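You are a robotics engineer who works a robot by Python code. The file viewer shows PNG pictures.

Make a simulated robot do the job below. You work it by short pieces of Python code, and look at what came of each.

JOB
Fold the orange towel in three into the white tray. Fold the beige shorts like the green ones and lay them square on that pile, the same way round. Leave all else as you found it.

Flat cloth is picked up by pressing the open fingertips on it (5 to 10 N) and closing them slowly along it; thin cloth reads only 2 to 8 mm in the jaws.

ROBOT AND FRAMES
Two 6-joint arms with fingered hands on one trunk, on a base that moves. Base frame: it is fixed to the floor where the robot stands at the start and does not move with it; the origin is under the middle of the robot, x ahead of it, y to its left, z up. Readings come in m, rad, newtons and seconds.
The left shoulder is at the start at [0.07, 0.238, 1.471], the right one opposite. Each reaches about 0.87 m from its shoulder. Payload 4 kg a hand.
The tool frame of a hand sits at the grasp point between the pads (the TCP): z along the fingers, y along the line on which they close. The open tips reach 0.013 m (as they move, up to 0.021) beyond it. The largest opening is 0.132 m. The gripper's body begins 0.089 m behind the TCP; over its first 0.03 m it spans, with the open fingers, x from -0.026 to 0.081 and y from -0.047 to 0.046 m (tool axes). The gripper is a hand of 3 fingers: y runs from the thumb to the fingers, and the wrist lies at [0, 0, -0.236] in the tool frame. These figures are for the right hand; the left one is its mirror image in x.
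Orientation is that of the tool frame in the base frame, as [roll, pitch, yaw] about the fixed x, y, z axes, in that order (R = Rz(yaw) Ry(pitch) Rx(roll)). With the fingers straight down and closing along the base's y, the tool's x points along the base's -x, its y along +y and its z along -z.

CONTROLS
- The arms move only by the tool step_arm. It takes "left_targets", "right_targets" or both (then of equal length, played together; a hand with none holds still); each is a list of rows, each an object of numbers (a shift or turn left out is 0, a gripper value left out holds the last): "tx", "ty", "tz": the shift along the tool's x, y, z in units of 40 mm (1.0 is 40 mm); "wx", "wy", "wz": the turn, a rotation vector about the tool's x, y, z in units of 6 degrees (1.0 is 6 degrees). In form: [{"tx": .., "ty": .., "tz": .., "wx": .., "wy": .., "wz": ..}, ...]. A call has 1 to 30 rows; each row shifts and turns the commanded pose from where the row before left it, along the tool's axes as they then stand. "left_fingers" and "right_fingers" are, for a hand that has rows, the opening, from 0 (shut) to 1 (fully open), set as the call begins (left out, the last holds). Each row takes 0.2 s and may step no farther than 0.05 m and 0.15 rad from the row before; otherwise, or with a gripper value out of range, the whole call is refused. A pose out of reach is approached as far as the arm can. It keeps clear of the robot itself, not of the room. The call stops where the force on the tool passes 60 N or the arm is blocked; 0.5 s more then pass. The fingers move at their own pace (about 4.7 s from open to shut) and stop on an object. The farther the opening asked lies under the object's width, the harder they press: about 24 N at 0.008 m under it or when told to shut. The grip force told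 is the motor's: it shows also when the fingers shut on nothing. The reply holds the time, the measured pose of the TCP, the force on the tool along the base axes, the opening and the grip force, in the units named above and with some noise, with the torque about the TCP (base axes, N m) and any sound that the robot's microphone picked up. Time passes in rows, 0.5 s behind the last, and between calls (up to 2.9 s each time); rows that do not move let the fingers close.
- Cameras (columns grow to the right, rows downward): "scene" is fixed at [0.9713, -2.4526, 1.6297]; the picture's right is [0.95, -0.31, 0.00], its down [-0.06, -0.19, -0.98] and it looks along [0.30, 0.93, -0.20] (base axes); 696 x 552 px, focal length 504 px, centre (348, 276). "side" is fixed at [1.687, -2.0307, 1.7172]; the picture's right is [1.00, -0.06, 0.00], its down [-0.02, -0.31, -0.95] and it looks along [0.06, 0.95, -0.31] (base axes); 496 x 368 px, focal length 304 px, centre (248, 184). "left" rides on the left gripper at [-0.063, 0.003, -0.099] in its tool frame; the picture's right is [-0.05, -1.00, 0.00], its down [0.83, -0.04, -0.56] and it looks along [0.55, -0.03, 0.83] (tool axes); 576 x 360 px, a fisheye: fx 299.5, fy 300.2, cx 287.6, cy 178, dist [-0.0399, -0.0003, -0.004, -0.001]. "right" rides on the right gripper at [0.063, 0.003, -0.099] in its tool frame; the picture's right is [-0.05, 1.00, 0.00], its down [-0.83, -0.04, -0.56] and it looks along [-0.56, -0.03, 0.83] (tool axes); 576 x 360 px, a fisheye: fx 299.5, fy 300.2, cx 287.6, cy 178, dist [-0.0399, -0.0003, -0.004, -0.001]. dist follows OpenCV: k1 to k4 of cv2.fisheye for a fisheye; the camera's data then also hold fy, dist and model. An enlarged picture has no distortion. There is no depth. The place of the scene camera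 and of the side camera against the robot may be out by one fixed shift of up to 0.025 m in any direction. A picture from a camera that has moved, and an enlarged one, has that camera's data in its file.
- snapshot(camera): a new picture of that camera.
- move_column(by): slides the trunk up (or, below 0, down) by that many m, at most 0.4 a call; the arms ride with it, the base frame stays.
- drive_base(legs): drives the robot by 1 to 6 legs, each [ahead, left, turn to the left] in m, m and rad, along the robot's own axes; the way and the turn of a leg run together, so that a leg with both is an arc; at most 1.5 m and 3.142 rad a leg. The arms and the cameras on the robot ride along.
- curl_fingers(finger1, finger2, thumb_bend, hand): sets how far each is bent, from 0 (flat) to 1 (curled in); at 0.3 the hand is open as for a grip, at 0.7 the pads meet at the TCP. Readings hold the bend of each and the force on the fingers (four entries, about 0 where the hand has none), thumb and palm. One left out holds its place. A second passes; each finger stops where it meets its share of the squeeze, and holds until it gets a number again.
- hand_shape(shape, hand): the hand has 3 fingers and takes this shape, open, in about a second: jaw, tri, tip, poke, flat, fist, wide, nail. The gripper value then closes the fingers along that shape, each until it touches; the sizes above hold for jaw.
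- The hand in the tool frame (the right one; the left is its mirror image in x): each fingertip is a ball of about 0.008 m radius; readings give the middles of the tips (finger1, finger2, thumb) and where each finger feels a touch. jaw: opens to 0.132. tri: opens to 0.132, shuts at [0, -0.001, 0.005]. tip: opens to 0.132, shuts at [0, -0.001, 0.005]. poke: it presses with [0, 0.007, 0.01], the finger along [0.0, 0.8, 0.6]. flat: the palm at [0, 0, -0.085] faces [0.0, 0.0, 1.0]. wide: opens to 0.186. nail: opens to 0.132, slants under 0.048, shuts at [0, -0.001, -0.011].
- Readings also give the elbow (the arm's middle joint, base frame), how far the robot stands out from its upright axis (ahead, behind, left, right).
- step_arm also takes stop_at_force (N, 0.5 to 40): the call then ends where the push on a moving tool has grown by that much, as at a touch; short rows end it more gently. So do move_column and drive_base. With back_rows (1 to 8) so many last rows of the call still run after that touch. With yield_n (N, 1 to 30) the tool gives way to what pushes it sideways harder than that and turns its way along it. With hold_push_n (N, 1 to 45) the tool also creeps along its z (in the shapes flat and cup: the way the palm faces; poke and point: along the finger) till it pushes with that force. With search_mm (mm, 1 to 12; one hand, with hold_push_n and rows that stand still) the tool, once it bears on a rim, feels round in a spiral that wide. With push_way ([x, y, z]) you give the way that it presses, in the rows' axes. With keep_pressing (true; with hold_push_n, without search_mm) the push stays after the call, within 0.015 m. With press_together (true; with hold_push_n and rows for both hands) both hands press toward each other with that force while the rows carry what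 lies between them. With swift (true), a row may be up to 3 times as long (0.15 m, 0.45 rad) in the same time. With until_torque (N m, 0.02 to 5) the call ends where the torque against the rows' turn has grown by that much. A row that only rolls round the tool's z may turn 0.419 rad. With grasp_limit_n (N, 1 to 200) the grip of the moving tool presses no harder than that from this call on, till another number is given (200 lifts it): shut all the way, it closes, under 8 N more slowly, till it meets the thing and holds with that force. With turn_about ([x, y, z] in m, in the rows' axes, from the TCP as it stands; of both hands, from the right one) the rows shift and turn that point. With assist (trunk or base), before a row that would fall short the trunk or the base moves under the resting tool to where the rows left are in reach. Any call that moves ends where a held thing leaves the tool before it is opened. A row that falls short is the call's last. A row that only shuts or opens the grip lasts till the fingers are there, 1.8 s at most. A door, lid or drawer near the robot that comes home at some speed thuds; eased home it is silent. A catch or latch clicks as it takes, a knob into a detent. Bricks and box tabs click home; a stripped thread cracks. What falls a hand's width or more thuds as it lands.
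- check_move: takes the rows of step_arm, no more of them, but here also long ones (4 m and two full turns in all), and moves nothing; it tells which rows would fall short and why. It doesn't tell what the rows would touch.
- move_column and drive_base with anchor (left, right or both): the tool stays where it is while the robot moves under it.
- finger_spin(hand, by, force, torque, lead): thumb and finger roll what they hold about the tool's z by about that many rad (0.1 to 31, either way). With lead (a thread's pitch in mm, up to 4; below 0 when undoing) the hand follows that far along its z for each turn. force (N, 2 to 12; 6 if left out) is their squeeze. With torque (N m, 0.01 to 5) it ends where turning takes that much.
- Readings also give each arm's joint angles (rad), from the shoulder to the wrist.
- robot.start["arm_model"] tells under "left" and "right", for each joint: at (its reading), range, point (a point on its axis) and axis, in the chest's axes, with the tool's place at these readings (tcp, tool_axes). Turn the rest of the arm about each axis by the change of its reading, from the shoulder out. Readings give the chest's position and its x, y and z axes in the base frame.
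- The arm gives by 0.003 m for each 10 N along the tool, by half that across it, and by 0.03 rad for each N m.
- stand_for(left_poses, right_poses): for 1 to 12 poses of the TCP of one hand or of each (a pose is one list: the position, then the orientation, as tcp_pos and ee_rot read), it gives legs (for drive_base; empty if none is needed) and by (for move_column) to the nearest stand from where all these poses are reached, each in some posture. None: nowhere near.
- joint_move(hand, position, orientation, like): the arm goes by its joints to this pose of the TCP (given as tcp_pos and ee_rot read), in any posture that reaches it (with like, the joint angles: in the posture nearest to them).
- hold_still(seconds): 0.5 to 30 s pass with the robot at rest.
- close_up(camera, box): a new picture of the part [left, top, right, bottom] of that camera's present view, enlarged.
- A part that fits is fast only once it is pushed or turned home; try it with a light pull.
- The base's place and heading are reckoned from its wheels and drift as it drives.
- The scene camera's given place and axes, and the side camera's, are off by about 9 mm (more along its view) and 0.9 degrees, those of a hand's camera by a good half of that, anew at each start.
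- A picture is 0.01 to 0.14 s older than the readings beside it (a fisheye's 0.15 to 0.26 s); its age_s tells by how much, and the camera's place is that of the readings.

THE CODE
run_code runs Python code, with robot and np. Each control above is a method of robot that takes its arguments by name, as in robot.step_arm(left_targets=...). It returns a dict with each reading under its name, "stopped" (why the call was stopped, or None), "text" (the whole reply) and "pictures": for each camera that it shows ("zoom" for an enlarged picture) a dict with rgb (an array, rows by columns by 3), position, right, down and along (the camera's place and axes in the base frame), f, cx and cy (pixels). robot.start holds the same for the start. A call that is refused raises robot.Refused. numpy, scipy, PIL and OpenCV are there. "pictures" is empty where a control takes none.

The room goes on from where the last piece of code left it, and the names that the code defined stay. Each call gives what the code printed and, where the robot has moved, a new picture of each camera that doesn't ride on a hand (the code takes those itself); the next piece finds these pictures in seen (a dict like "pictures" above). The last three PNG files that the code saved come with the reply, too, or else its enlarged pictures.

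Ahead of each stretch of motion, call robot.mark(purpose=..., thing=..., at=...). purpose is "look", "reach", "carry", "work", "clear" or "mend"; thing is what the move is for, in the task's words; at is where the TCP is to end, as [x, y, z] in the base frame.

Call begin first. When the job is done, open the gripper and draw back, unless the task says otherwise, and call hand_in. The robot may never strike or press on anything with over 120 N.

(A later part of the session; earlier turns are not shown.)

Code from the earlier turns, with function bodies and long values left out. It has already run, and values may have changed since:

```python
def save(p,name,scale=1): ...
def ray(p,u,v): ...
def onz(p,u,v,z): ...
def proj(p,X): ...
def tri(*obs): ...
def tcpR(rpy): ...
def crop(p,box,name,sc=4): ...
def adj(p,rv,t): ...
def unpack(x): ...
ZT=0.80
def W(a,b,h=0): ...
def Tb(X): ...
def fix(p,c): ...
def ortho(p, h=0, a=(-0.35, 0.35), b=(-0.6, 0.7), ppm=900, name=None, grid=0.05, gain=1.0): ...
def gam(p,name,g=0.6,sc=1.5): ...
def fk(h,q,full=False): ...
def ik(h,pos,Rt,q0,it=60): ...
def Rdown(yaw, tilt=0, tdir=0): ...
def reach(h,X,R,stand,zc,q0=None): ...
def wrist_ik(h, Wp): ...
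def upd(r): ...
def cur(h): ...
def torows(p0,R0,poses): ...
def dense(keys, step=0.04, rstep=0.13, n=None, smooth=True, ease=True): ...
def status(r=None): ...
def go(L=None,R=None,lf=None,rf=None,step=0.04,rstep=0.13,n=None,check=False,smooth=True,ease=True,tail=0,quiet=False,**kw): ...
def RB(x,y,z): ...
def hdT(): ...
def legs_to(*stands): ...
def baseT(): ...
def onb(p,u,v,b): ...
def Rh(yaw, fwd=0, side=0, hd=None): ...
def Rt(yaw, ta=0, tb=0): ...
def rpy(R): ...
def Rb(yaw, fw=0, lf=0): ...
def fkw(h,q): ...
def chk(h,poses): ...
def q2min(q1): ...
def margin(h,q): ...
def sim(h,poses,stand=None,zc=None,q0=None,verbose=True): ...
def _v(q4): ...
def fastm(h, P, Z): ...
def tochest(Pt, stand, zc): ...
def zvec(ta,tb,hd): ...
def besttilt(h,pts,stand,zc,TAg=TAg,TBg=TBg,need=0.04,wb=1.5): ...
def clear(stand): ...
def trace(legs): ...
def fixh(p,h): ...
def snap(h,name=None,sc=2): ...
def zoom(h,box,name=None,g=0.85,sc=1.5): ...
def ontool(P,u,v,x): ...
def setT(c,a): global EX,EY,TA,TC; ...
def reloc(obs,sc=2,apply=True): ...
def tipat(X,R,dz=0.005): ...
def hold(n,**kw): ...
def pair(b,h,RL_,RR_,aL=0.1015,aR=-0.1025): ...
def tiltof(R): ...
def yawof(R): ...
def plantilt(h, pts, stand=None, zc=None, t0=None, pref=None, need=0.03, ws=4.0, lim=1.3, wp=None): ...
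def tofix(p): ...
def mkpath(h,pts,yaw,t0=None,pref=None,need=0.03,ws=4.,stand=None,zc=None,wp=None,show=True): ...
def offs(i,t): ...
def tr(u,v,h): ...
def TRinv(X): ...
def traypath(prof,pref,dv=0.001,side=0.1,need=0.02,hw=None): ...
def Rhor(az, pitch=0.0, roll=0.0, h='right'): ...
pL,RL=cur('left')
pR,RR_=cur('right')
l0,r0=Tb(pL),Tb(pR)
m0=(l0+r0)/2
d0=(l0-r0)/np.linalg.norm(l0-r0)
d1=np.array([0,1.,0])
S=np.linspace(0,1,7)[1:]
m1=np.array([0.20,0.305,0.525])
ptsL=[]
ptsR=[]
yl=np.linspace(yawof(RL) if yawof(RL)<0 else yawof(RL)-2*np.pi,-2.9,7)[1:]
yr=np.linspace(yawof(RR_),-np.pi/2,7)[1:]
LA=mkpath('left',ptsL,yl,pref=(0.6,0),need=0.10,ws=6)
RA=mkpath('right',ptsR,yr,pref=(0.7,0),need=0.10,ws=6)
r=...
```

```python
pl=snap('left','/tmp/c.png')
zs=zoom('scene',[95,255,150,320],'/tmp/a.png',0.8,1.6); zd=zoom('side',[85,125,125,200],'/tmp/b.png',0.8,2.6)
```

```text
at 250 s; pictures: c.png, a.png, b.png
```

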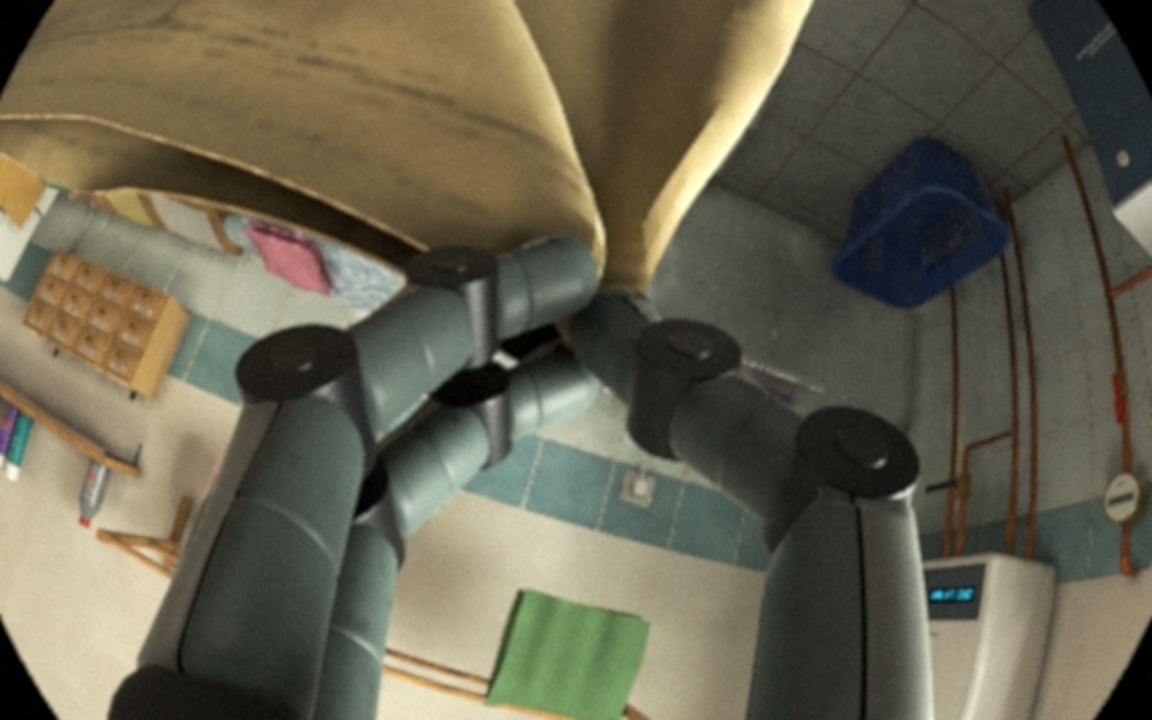

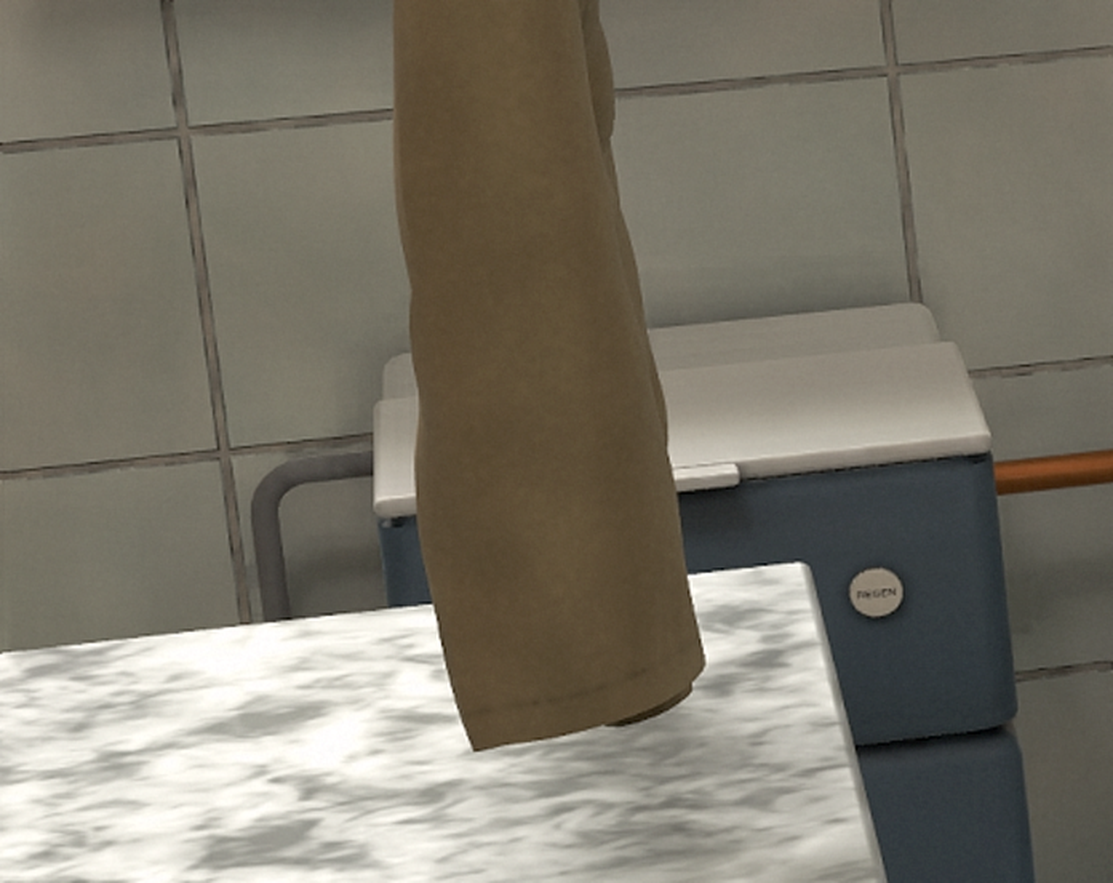

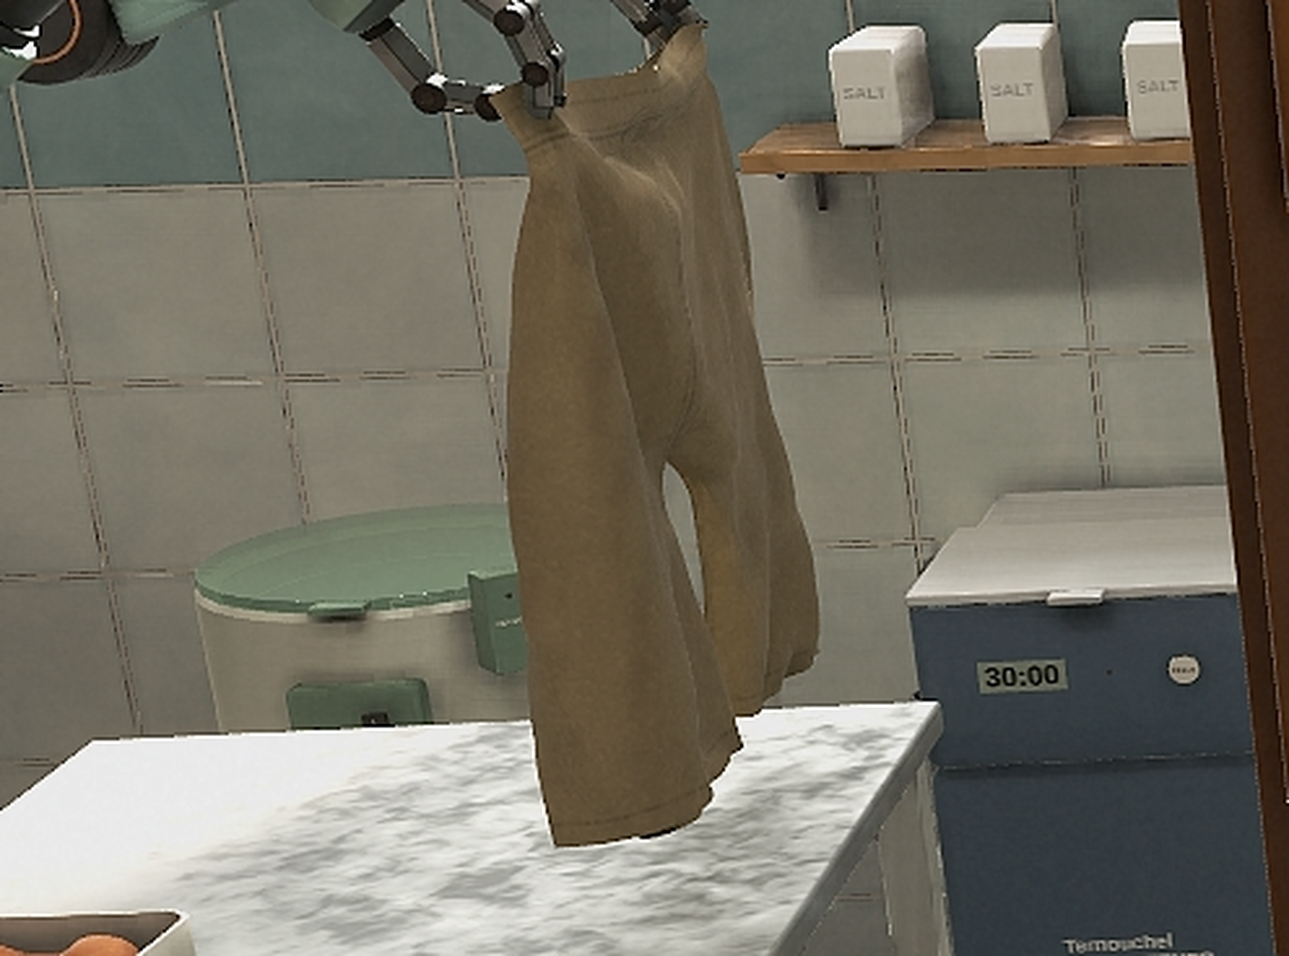

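```python
a_,b_=tofix(zs),tofix(zd)
for nm,u1,u2 in [('H2',(473,750),(553,845)),('ridge',(703,668),(712,790))]:
    X,res=tri((a_,u1[0]/1.6,u1[1]/1.6),(b_,u2[0]/2.6,u2[1]/2.6)); print(nm,Tb(X).round(3),res)
pr=snap('right')
ortho(pr,h=0.075,a=(0.0,0.4),b=(-0.1,0.35),ppm=1800,name='/tmp/a.png')
zr=zoom('right',[70,0,290,200],'/tmp/b.png',0.8,1.8)
for u in [(553,845),(712,790),(742,745),(735,715),(780,690),(815,660),(667,462)]:
    print(u,[Tb(onz(b_,u[0]/2.6,u[1]/2.6,ZT+h)).round(3) for h in (0.06,0.08)])
```

```text
H2 [0.158 0.08  0.057] [0.0006, 0.0006]
ridge [0.243 0.135 0.068] [0.0035, 0.0035]
(553, 845) [array([0.16 , 0.073, 0.06 ]), array([0.18 , 0.013, 0.08 ])]
(712, 790) [array([0.233, 0.17 , 0.06 ]), array([0.25 , 0.108, 0.08 ])]
(742, 745) [array([0.229, 0.267, 0.06 ]), array([0.247, 0.203, 0.08 ])]
(735, 715) [array([0.208, 0.338, 0.06 ]), array([0.226, 0.273, 0.08 ])]
(780, 690) [array([0.225, 0.395, 0.06 ]), array([0.243, 0.328, 0.08 ])]
(815, 660) [array([0.233, 0.468, 0.06 ]), array([0.25 , 0.399, 0.08 ])]
(667, 462) [array([-0.03,  1.11,  0.06]), array([-0.006,  1.026,  0.08 ])]
at 250 s; pictures: a.png, b.png
```

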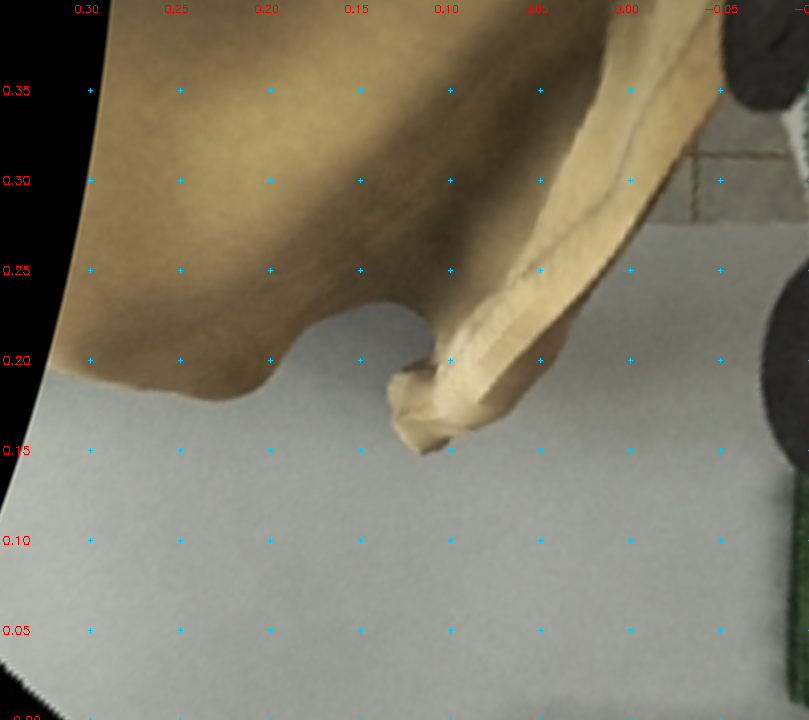

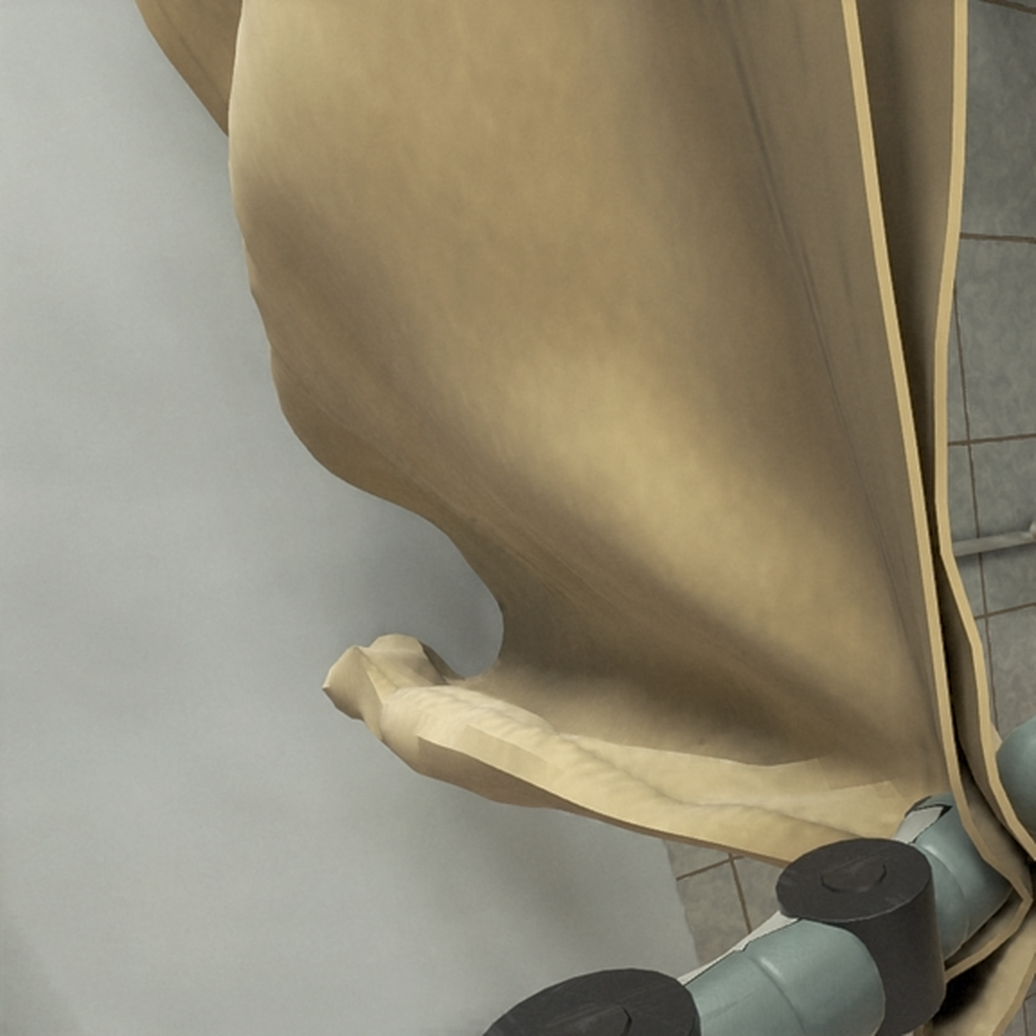

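```python
prof_=[(0.185,0.485,0.308),(0.15,0.455,0.315),(0.075,0.40,0.328),(-0.03,0.305,0.335),(-0.135,0.205,0.335),(-0.235,0.11,0.335),(-0.30,0.045,0.335),(-0.328,0.016,0.335)]
ptsL=[(a,b+0.164,h+0.004*(i>=6)) for i,(a,h,b) in enumerate(prof_)]; ptsR=[(a,b-0.164,h) for a,h,b in prof_]
LB=mkpath('left',ptsL,np.linspace(-2.9,-3.1,8),pref=[(0.55,0)]*4+[(0.4,0),(0.3,0),(0.2,0),(0.2,0)],need=0.06,ws=6)
RB_=mkpath('right',ptsR,-np.pi/2,pref=(0.65,0),need=0.06,ws=6)
sim('left',LB); sim('right',RB_)
r=go(LB,RB_,check=True,step=0.025,rstep=0.07)
```

```text
left [(0.6, -0.1), (0.55, -0.1), (0.5, -0.1), (0.45, -0.1), (0.4, -0.1), (0.35, -0.1), (0.3, -0.05), (0.3, -0.05)] [0.24, 0.22, 0.16, 0.09, 0.09, 0.1, 0.06, 0.07]
right [(0.7, 0.15), (0.65, 0.25), (0.6, 0.35), (0.6, 0.45), (0.6, 0.45), (0.6, 0.45), (0.6, 0.4), (0.6, 0.4)] [0.18, 0.18, 0.08, 0.08, 0.07, 0.08, 0.06, 0.07]
l [0.19 0.47 0.49] e 0.000 q [ 0.92 -0.09  0.    1.29  0.01 -1.61 -1.27] m 0.24 j1 elbow [-0.22  0.5   0.51]
l [0.15 0.48 0.46] e 0.000 q [ 0.8  -0.08  0.    1.43  0.02 -1.68 -1.31] m 0.22 j1 elbow [-0.24  0.51  0.48]
l [0.07 0.49 0.4 ] e 0.000 q [ 0.55 -0.06  0.    1.72  0.04 -1.77 -1.36] m 0.16 j1 elbow [-0.3   0.51  0.43]
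l [-0.03  0.5   0.3 ] e 0.000 q [ 0.15 -0.05  0.    1.99  0.05 -1.69 -1.41] m 0.10 j1 elbow [-0.41  0.52  0.37]
l [-0.14  0.5   0.21] e 0.000 q [-0.24 -0.06  0.    2.08  0.06 -1.45 -1.47] m 0.09 j1 elbow [-0.54  0.51  0.37]
l [-0.24  0.5   0.11] e 0.000 q [-0.53 -0.05  0.    2.    0.08 -1.13 -1.53] m 0.10 j1 elbow [-0.63  0.52  0.39]
l [-0.3   0.5   0.05] e 0.000 q [-0.64 -0.08  0.    1.86  0.   -0.93 -1.57] m 0.07 j1 elbow [-0.66  0.5   0.41]
l [-0.33  0.5   0.02] e 0.000 q [-0.67 -0.07  0.    1.77  0.01 -0.81 -1.6 ] m 0.08 j1 elbow [-0.67  0.51  0.41]
r [0.19 0.14 0.49] e 0.000 q [ 0.83 -0.13  0.    1.4   0.   -1.53  0.07] m 0.18 j1 elbow [-0.23  0.1   0.49]
r [0.15 0.15 0.46] e 0.000 q [ 0.72 -0.11  0.    1.52  0.12 -1.58  0.09] m 0.17 j1 elbow [-0.26  0.09  0.46]
r [0.07 0.16 0.4 ] e 0.000 q [ 0.45 -0.11  0.    1.78  0.22 -1.62  0.1 ] m 0.07 j1 elbow [-0.32  0.09  0.41]
r [-0.03  0.17  0.3 ] e 0.000 q [ 0.01 -0.08  0.    2.02  0.36 -1.42  0.04] m 0.07 j1 elbow [-0.45  0.08  0.36]
r [-0.14  0.17  0.21] e 0.000 q [-0.38 -0.09  0.    2.06  0.42 -1.1  -0.13] m 0.06 j1 elbow [-0.58  0.08  0.38]
r [-0.24  0.17  0.11] e 0.000 q [-0.64 -0.07  0.    1.9   0.61 -0.74 -0.4 ] m 0.08 j1 elbow [-0.66  0.08  0.41]
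r [-0.3   0.17  0.05] e 0.000 q [-0.72 -0.09  0.    1.7   0.77 -0.51 -0.67] m 0.06 j1 elbow [-0.68  0.08  0.42]
r [-0.33  0.17  0.02] e 0.000 q [-0.72 -0.08  0.    1.57  0.97 -0.43 -0.88] m 0.07 j1 elbow [-0.68  0.08  0.42]
31 rows: every row is in reach
left fingertips at the last pose, as now bent (base frame): [[0.026, 0.716, 0.814], [0.048, 0.722, 0.822], [0.035, 0.73, 0.818]]
right fingertips at the last pose, as now bent (base frame): [[0.09, 0.405, 0.817], [0.095, 0.384, 0.807], [0.082, 0.394, 0.806]]
at 250 s; pictures: scene, side
```

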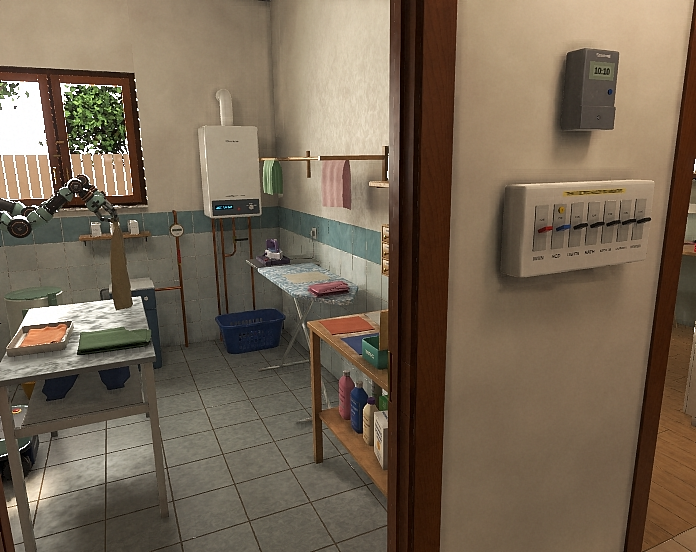

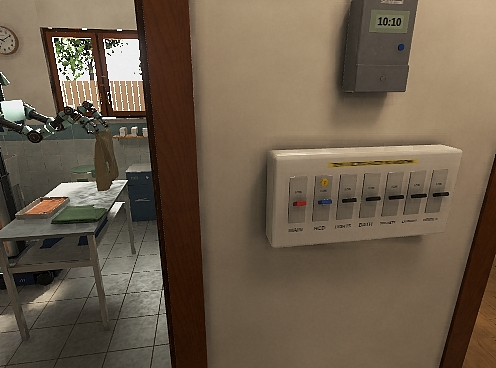

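```python
robot.mark(purpose='work',thing='beige shorts',at=[float(x) for x in RB_[-1][0]])
r=go(LB,RB_,step=0.027,rstep=0.07)
pl=snap('left','/tmp/a.png'); pr=snap('right','/tmp/b.png')
zd=zoom('side',[25,165,135,225],'/tmp/c.png',0.9,2.4)
```

```text
left err [-4.1 -0.6  2.8] rot 0.009
right err [ 0.4 -0.1 -0.5] rot 0.005
l T [-0.3321  0.499   0.0228] F [ 0.5 -0.4  0.1] w 0.0006 g 23.8 q [-0.68 -0.09  0.    1.78  0.   -0.8  -1.59]
r T [-0.3276  0.1709  0.0155] F [0.2 0.8 0.6] w 0.0 g 24.3 q [-0.7  -0.07  0.    1.56  1.   -0.43 -0.9 ]
base [-0.1616, 0.4808, 0.153] chest z 1.4857 stopped None t 257.3
at 257 s; pictures: scene, side, a.png, b.png, c.png
```

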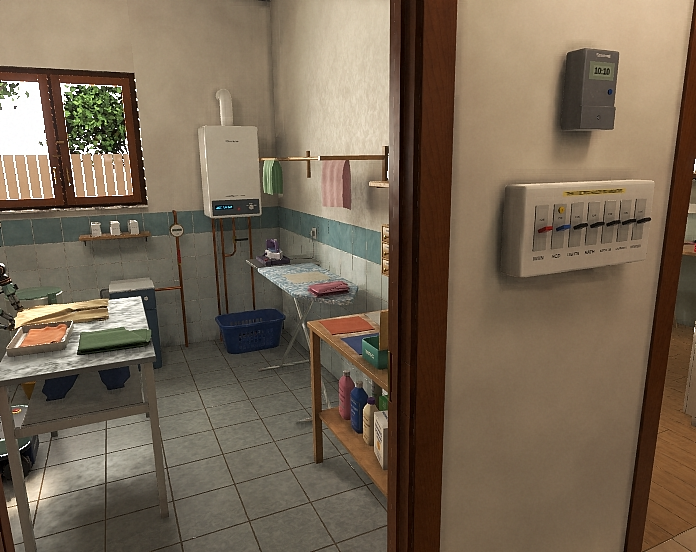

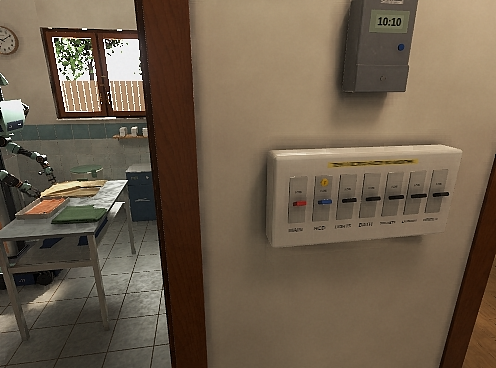

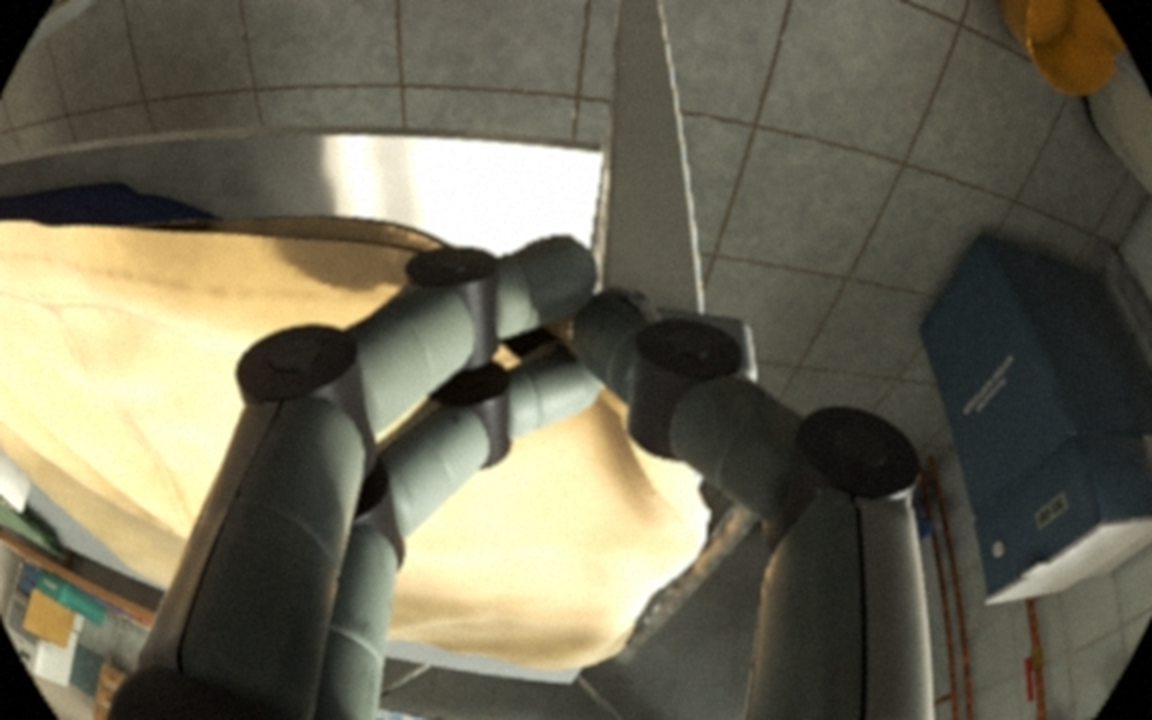

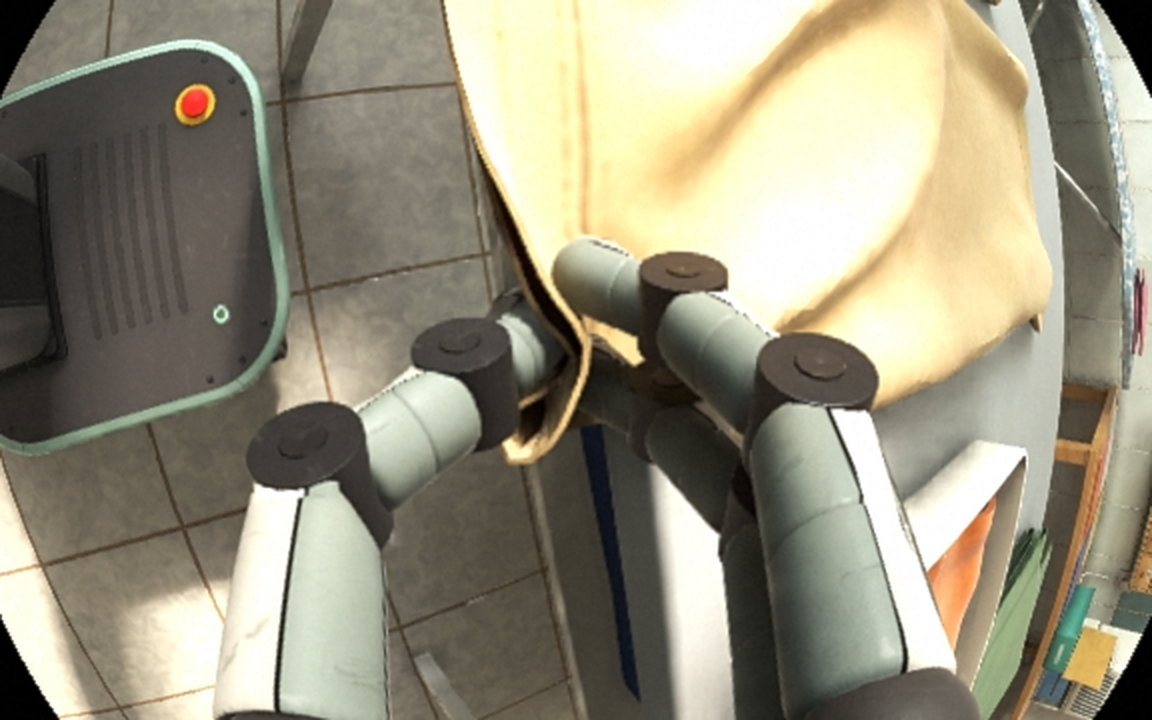

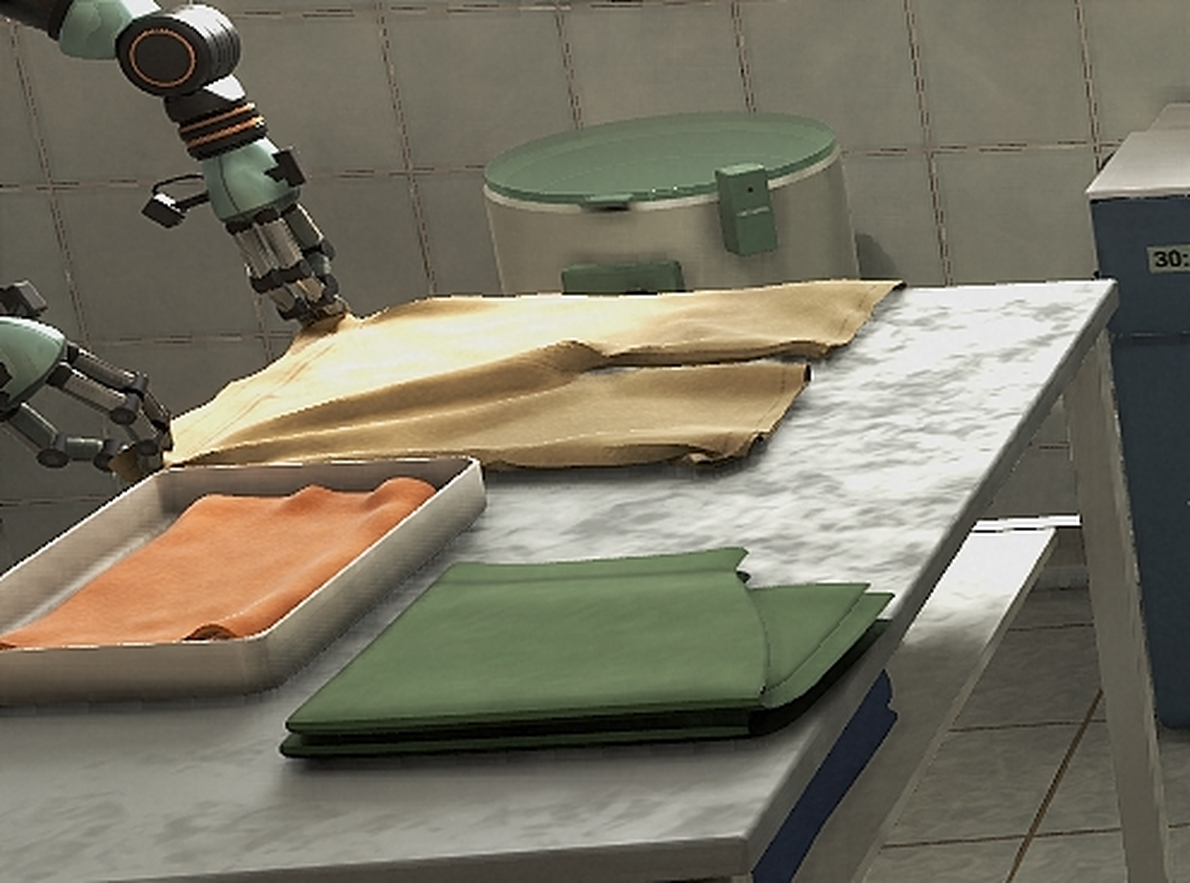

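```python
zd=zoom('side',[35,172,115,205],'/tmp/c.png',1.1,2.4)
ortho(tofix(zd),h=0.005,a=(-0.4,0.3),b=(-0.05,0.7),ppm=1300,name='/tmp/a.png')
zs=zoom('scene',[5,285,125,335],'/tmp/b.png',1.1,1.8)
```

```text
at 257 s; pictures: c.png, a.png, b.png
```

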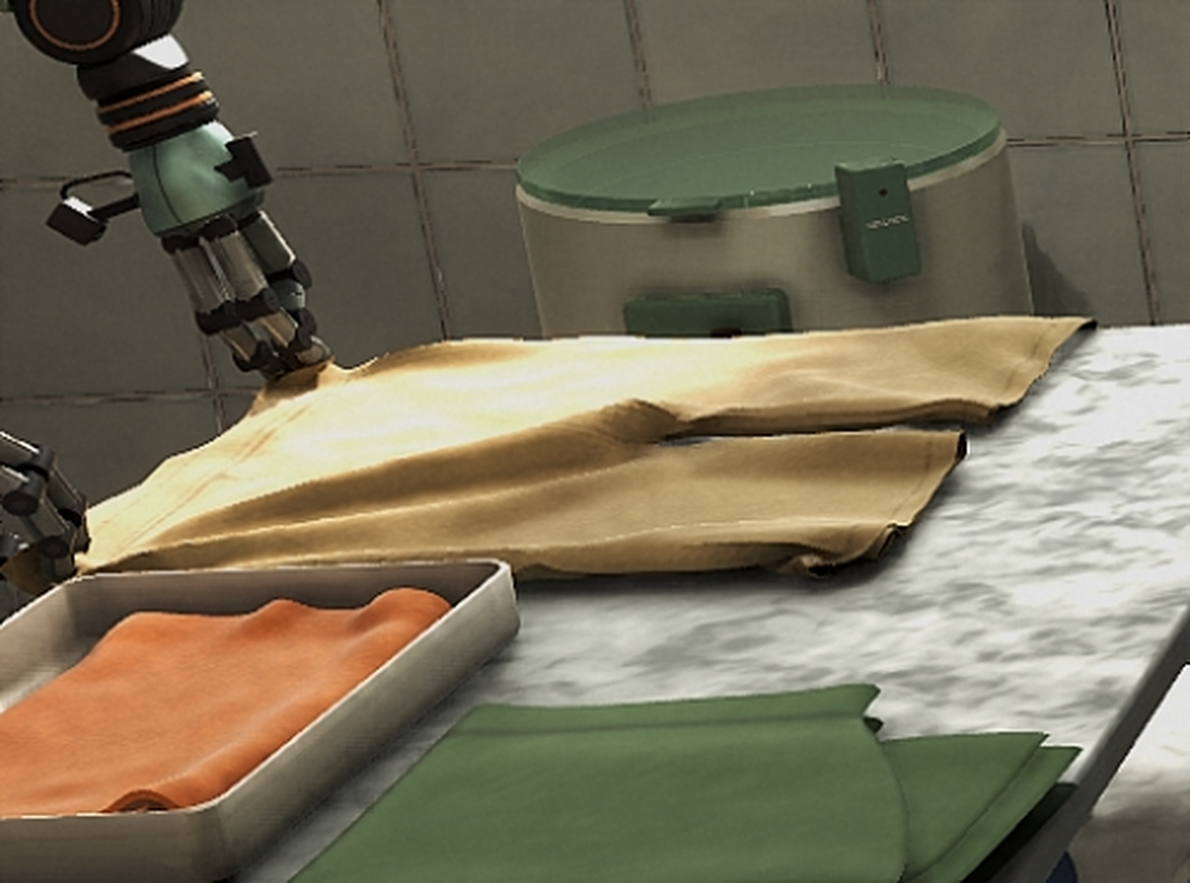

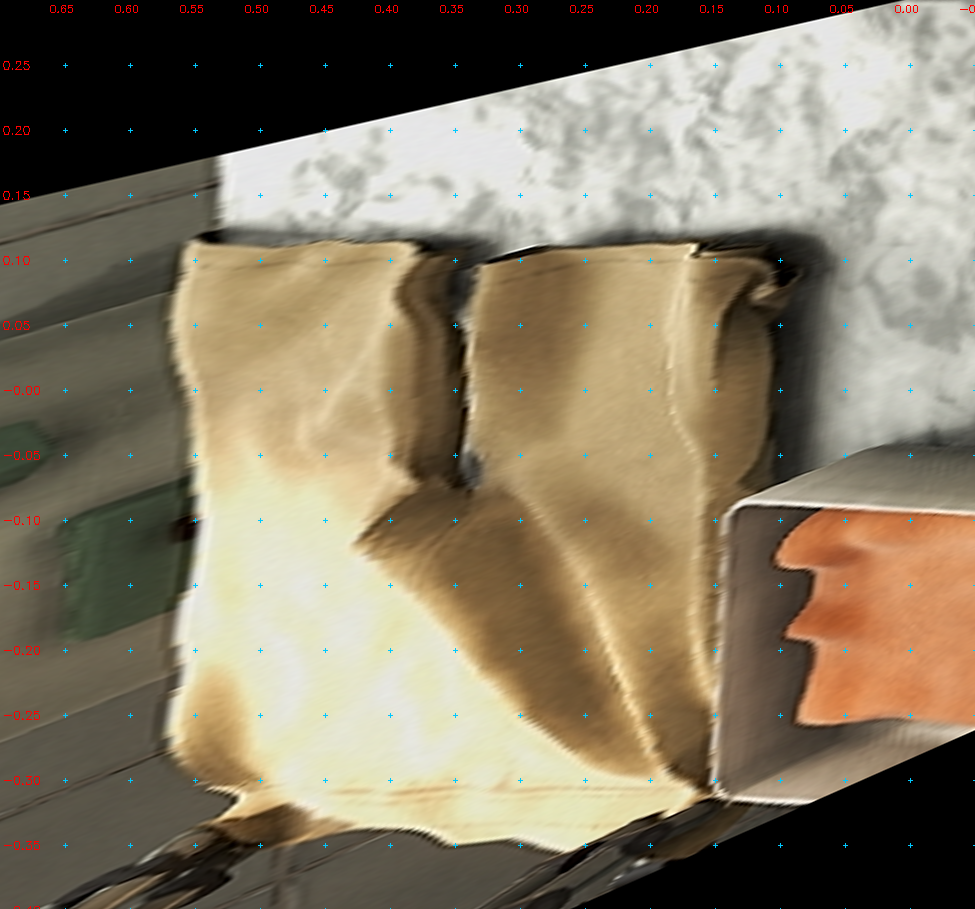

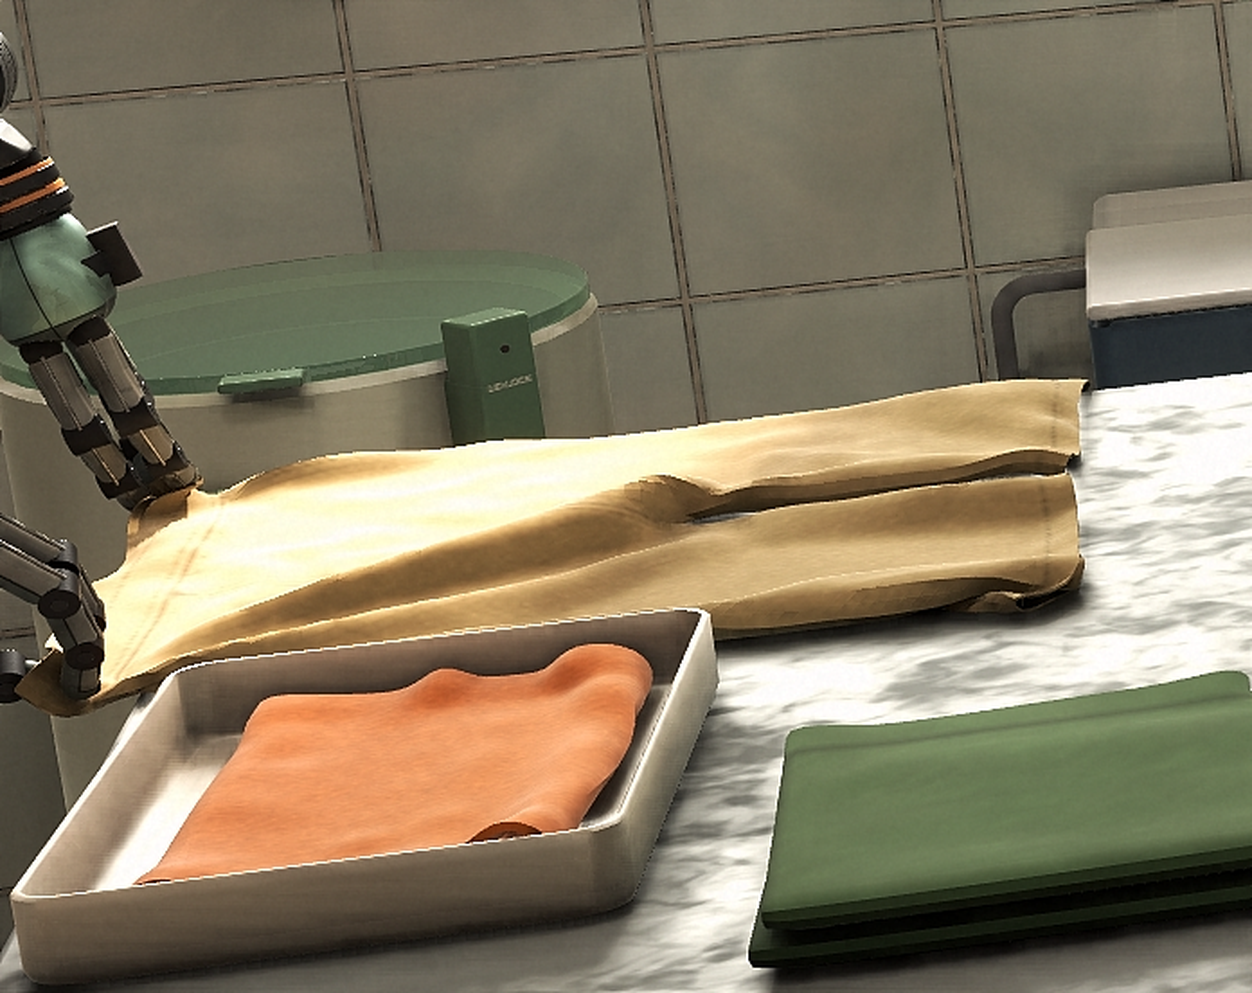

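```python
pR,RR_=cur('right'); r0=Tb(pR)
K=[(W(r0[0]-0.002,r0[1],r0[2]+0.001),RR_),(W(r0[0]-0.03,r0[1]-0.004,r0[2]+0.004),RR_),(W(r0[0]-0.075,r0[1]-0.04,r0[2]+0.012),RR_)]
sim('right',K)
st=(-0.68,0.065,0); sim('left',[cur('left')],stand=st)
r=go(R=K,check=True)
if 'fall short' not in r['text']:
    robot.mark(purpose='clear',thing='beige shorts',at=[float(x) for x in K[-1][0]])
    r=hold(6,hands=('right',),right_fingers=0.42)
    pr=snap('right','/tmp/a.png')
    r=go(R=K,step=0.02)
    pr=snap('right','/tmp/b.png')
```

```text
r [-0.33  0.17  0.02] e 0.000 q [-0.72 -0.08  0.    1.58  0.99 -0.43 -0.9 ] m 0.07 j1 elbow [-0.68  0.08  0.42]
r [-0.36  0.17  0.02] e 0.000 q [-0.79 -0.07  0.    1.6   1.09 -0.41 -1.  ] m 0.08 j1 elbow [-0.69  0.08  0.44]
r [-0.4   0.13  0.03] e 0.000 q [-0.9   0.04  0.    1.63  1.37 -0.38 -1.19] m 0.19 j1 elbow [-0.72  0.04  0.46]
l [-0.33  0.5   0.02] e 0.000 q [-0.32  0.54  0.    1.39  0.69 -0.81 -1.69] m 0.69 j1 elbow [-0.67  0.47  0.41]
4 rows: every row is in reach
right fingertips at the last pose, as now bent (base frame): [[0.022, 0.355, 0.829], [0.026, 0.334, 0.819], [0.014, 0.344, 0.818]]
right err [-0.3 -0.1 -0.5] rot 0.002
l T [-0.3324  0.4985  0.0231] F [ 0.6 -0.3  0. ] w 0.0006 g 24.0 q [-0.68 -0.09  0.    1.78  0.   -0.8  -1.59]
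r T [-0.4029  0.1308  0.027 ] F [0.1 0.4 0.4] w 0.0557 g 0.1 q [-0.88  0.04  0.    1.61  1.38 -0.39 -1.19]
base [-0.1616, 0.4808, 0.153] chest z 1.4857 stopped None t 261.0
at 261 s; pictures: scene, side, a.png, b.png
```

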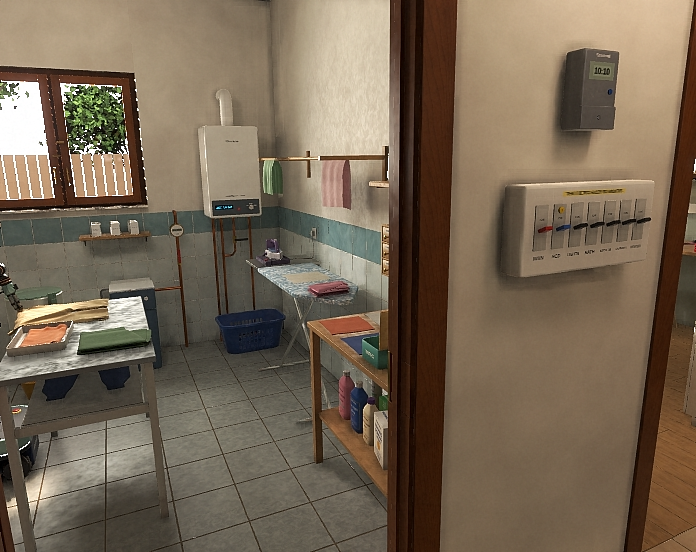

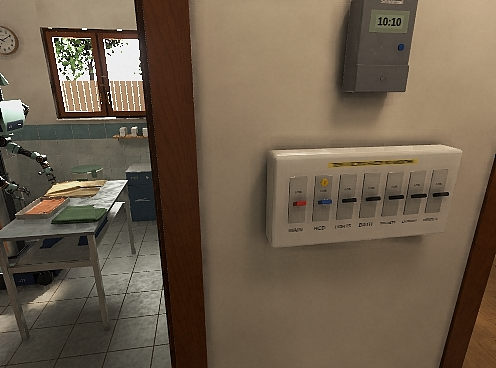

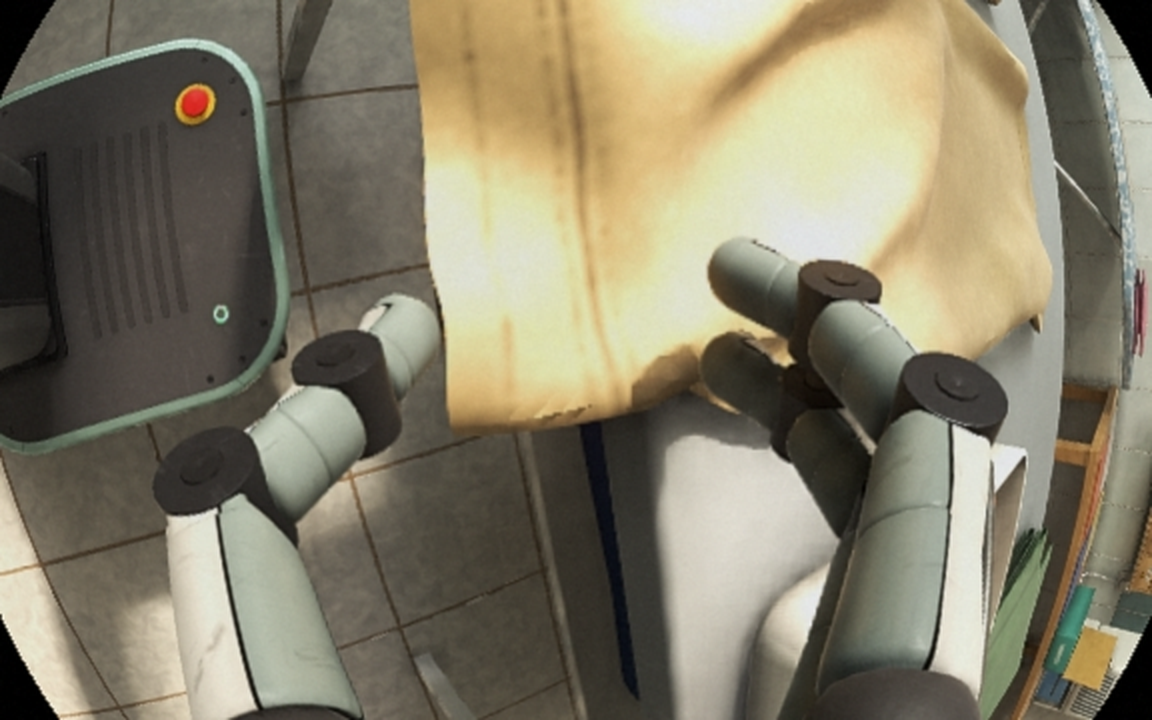

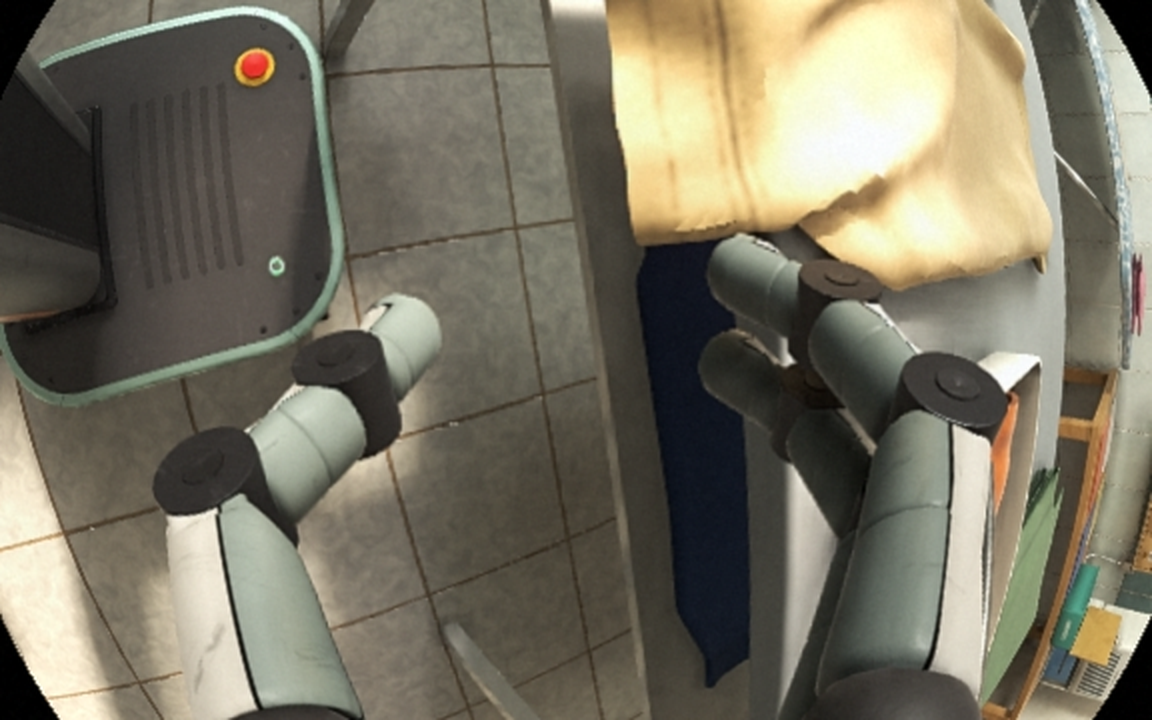

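```python
for h_ in (0,-0.005,0.005): print(h_,Tb(onz(pr,638/2,243/2,ZT+h_)).round(3),Tb(onz(pr,608/2,5/2,ZT+h_)).round(3))
pr_old=pr
robot.mark(purpose='work',thing='beige shorts',at=[float(x) for x in cur('left')[0]])
r=upd(robot.drive_base(legs=legs_to(st),anchor='left')); status(); print(baseT())
zd=zoom('side',[25,165,115,215],'/tmp/c.png',1.1,2.4)
zs=zoom('scene',[0,285,60,345],'/tmp/b.png',1.1,1.5)
pr=snap('right','/tmp/a.png')
```

```text
0 [-0.358  0.147  0.   ] [-0.354  0.22   0.   ]
-0.005 [-0.354  0.147 -0.005] [-0.35   0.223 -0.005]
0.005 [-0.362  0.147  0.005] [-0.358  0.218  0.005]
l T [-0.333   0.4997  0.0226] F [ 0.1 -0.4  0.2] w 0.0003 g 24.3 q [-0.31  0.53  0.    1.39  0.68 -0.81 -1.7 ]
r T [-0.5227 -0.0989  0.027 ] F [0.1 0.4 0.5] w 0.0557 g 0.0 q [-0.88  0.04  0.    1.61  1.38 -0.39 -1.19]
base [-0.2462, 0.2355, 0.152] chest z 1.4857 stopped None t 266.5
[-0.68    0.0645  0.0041]
at 267 s; pictures: scene, side, c.png, b.png, a.png
```

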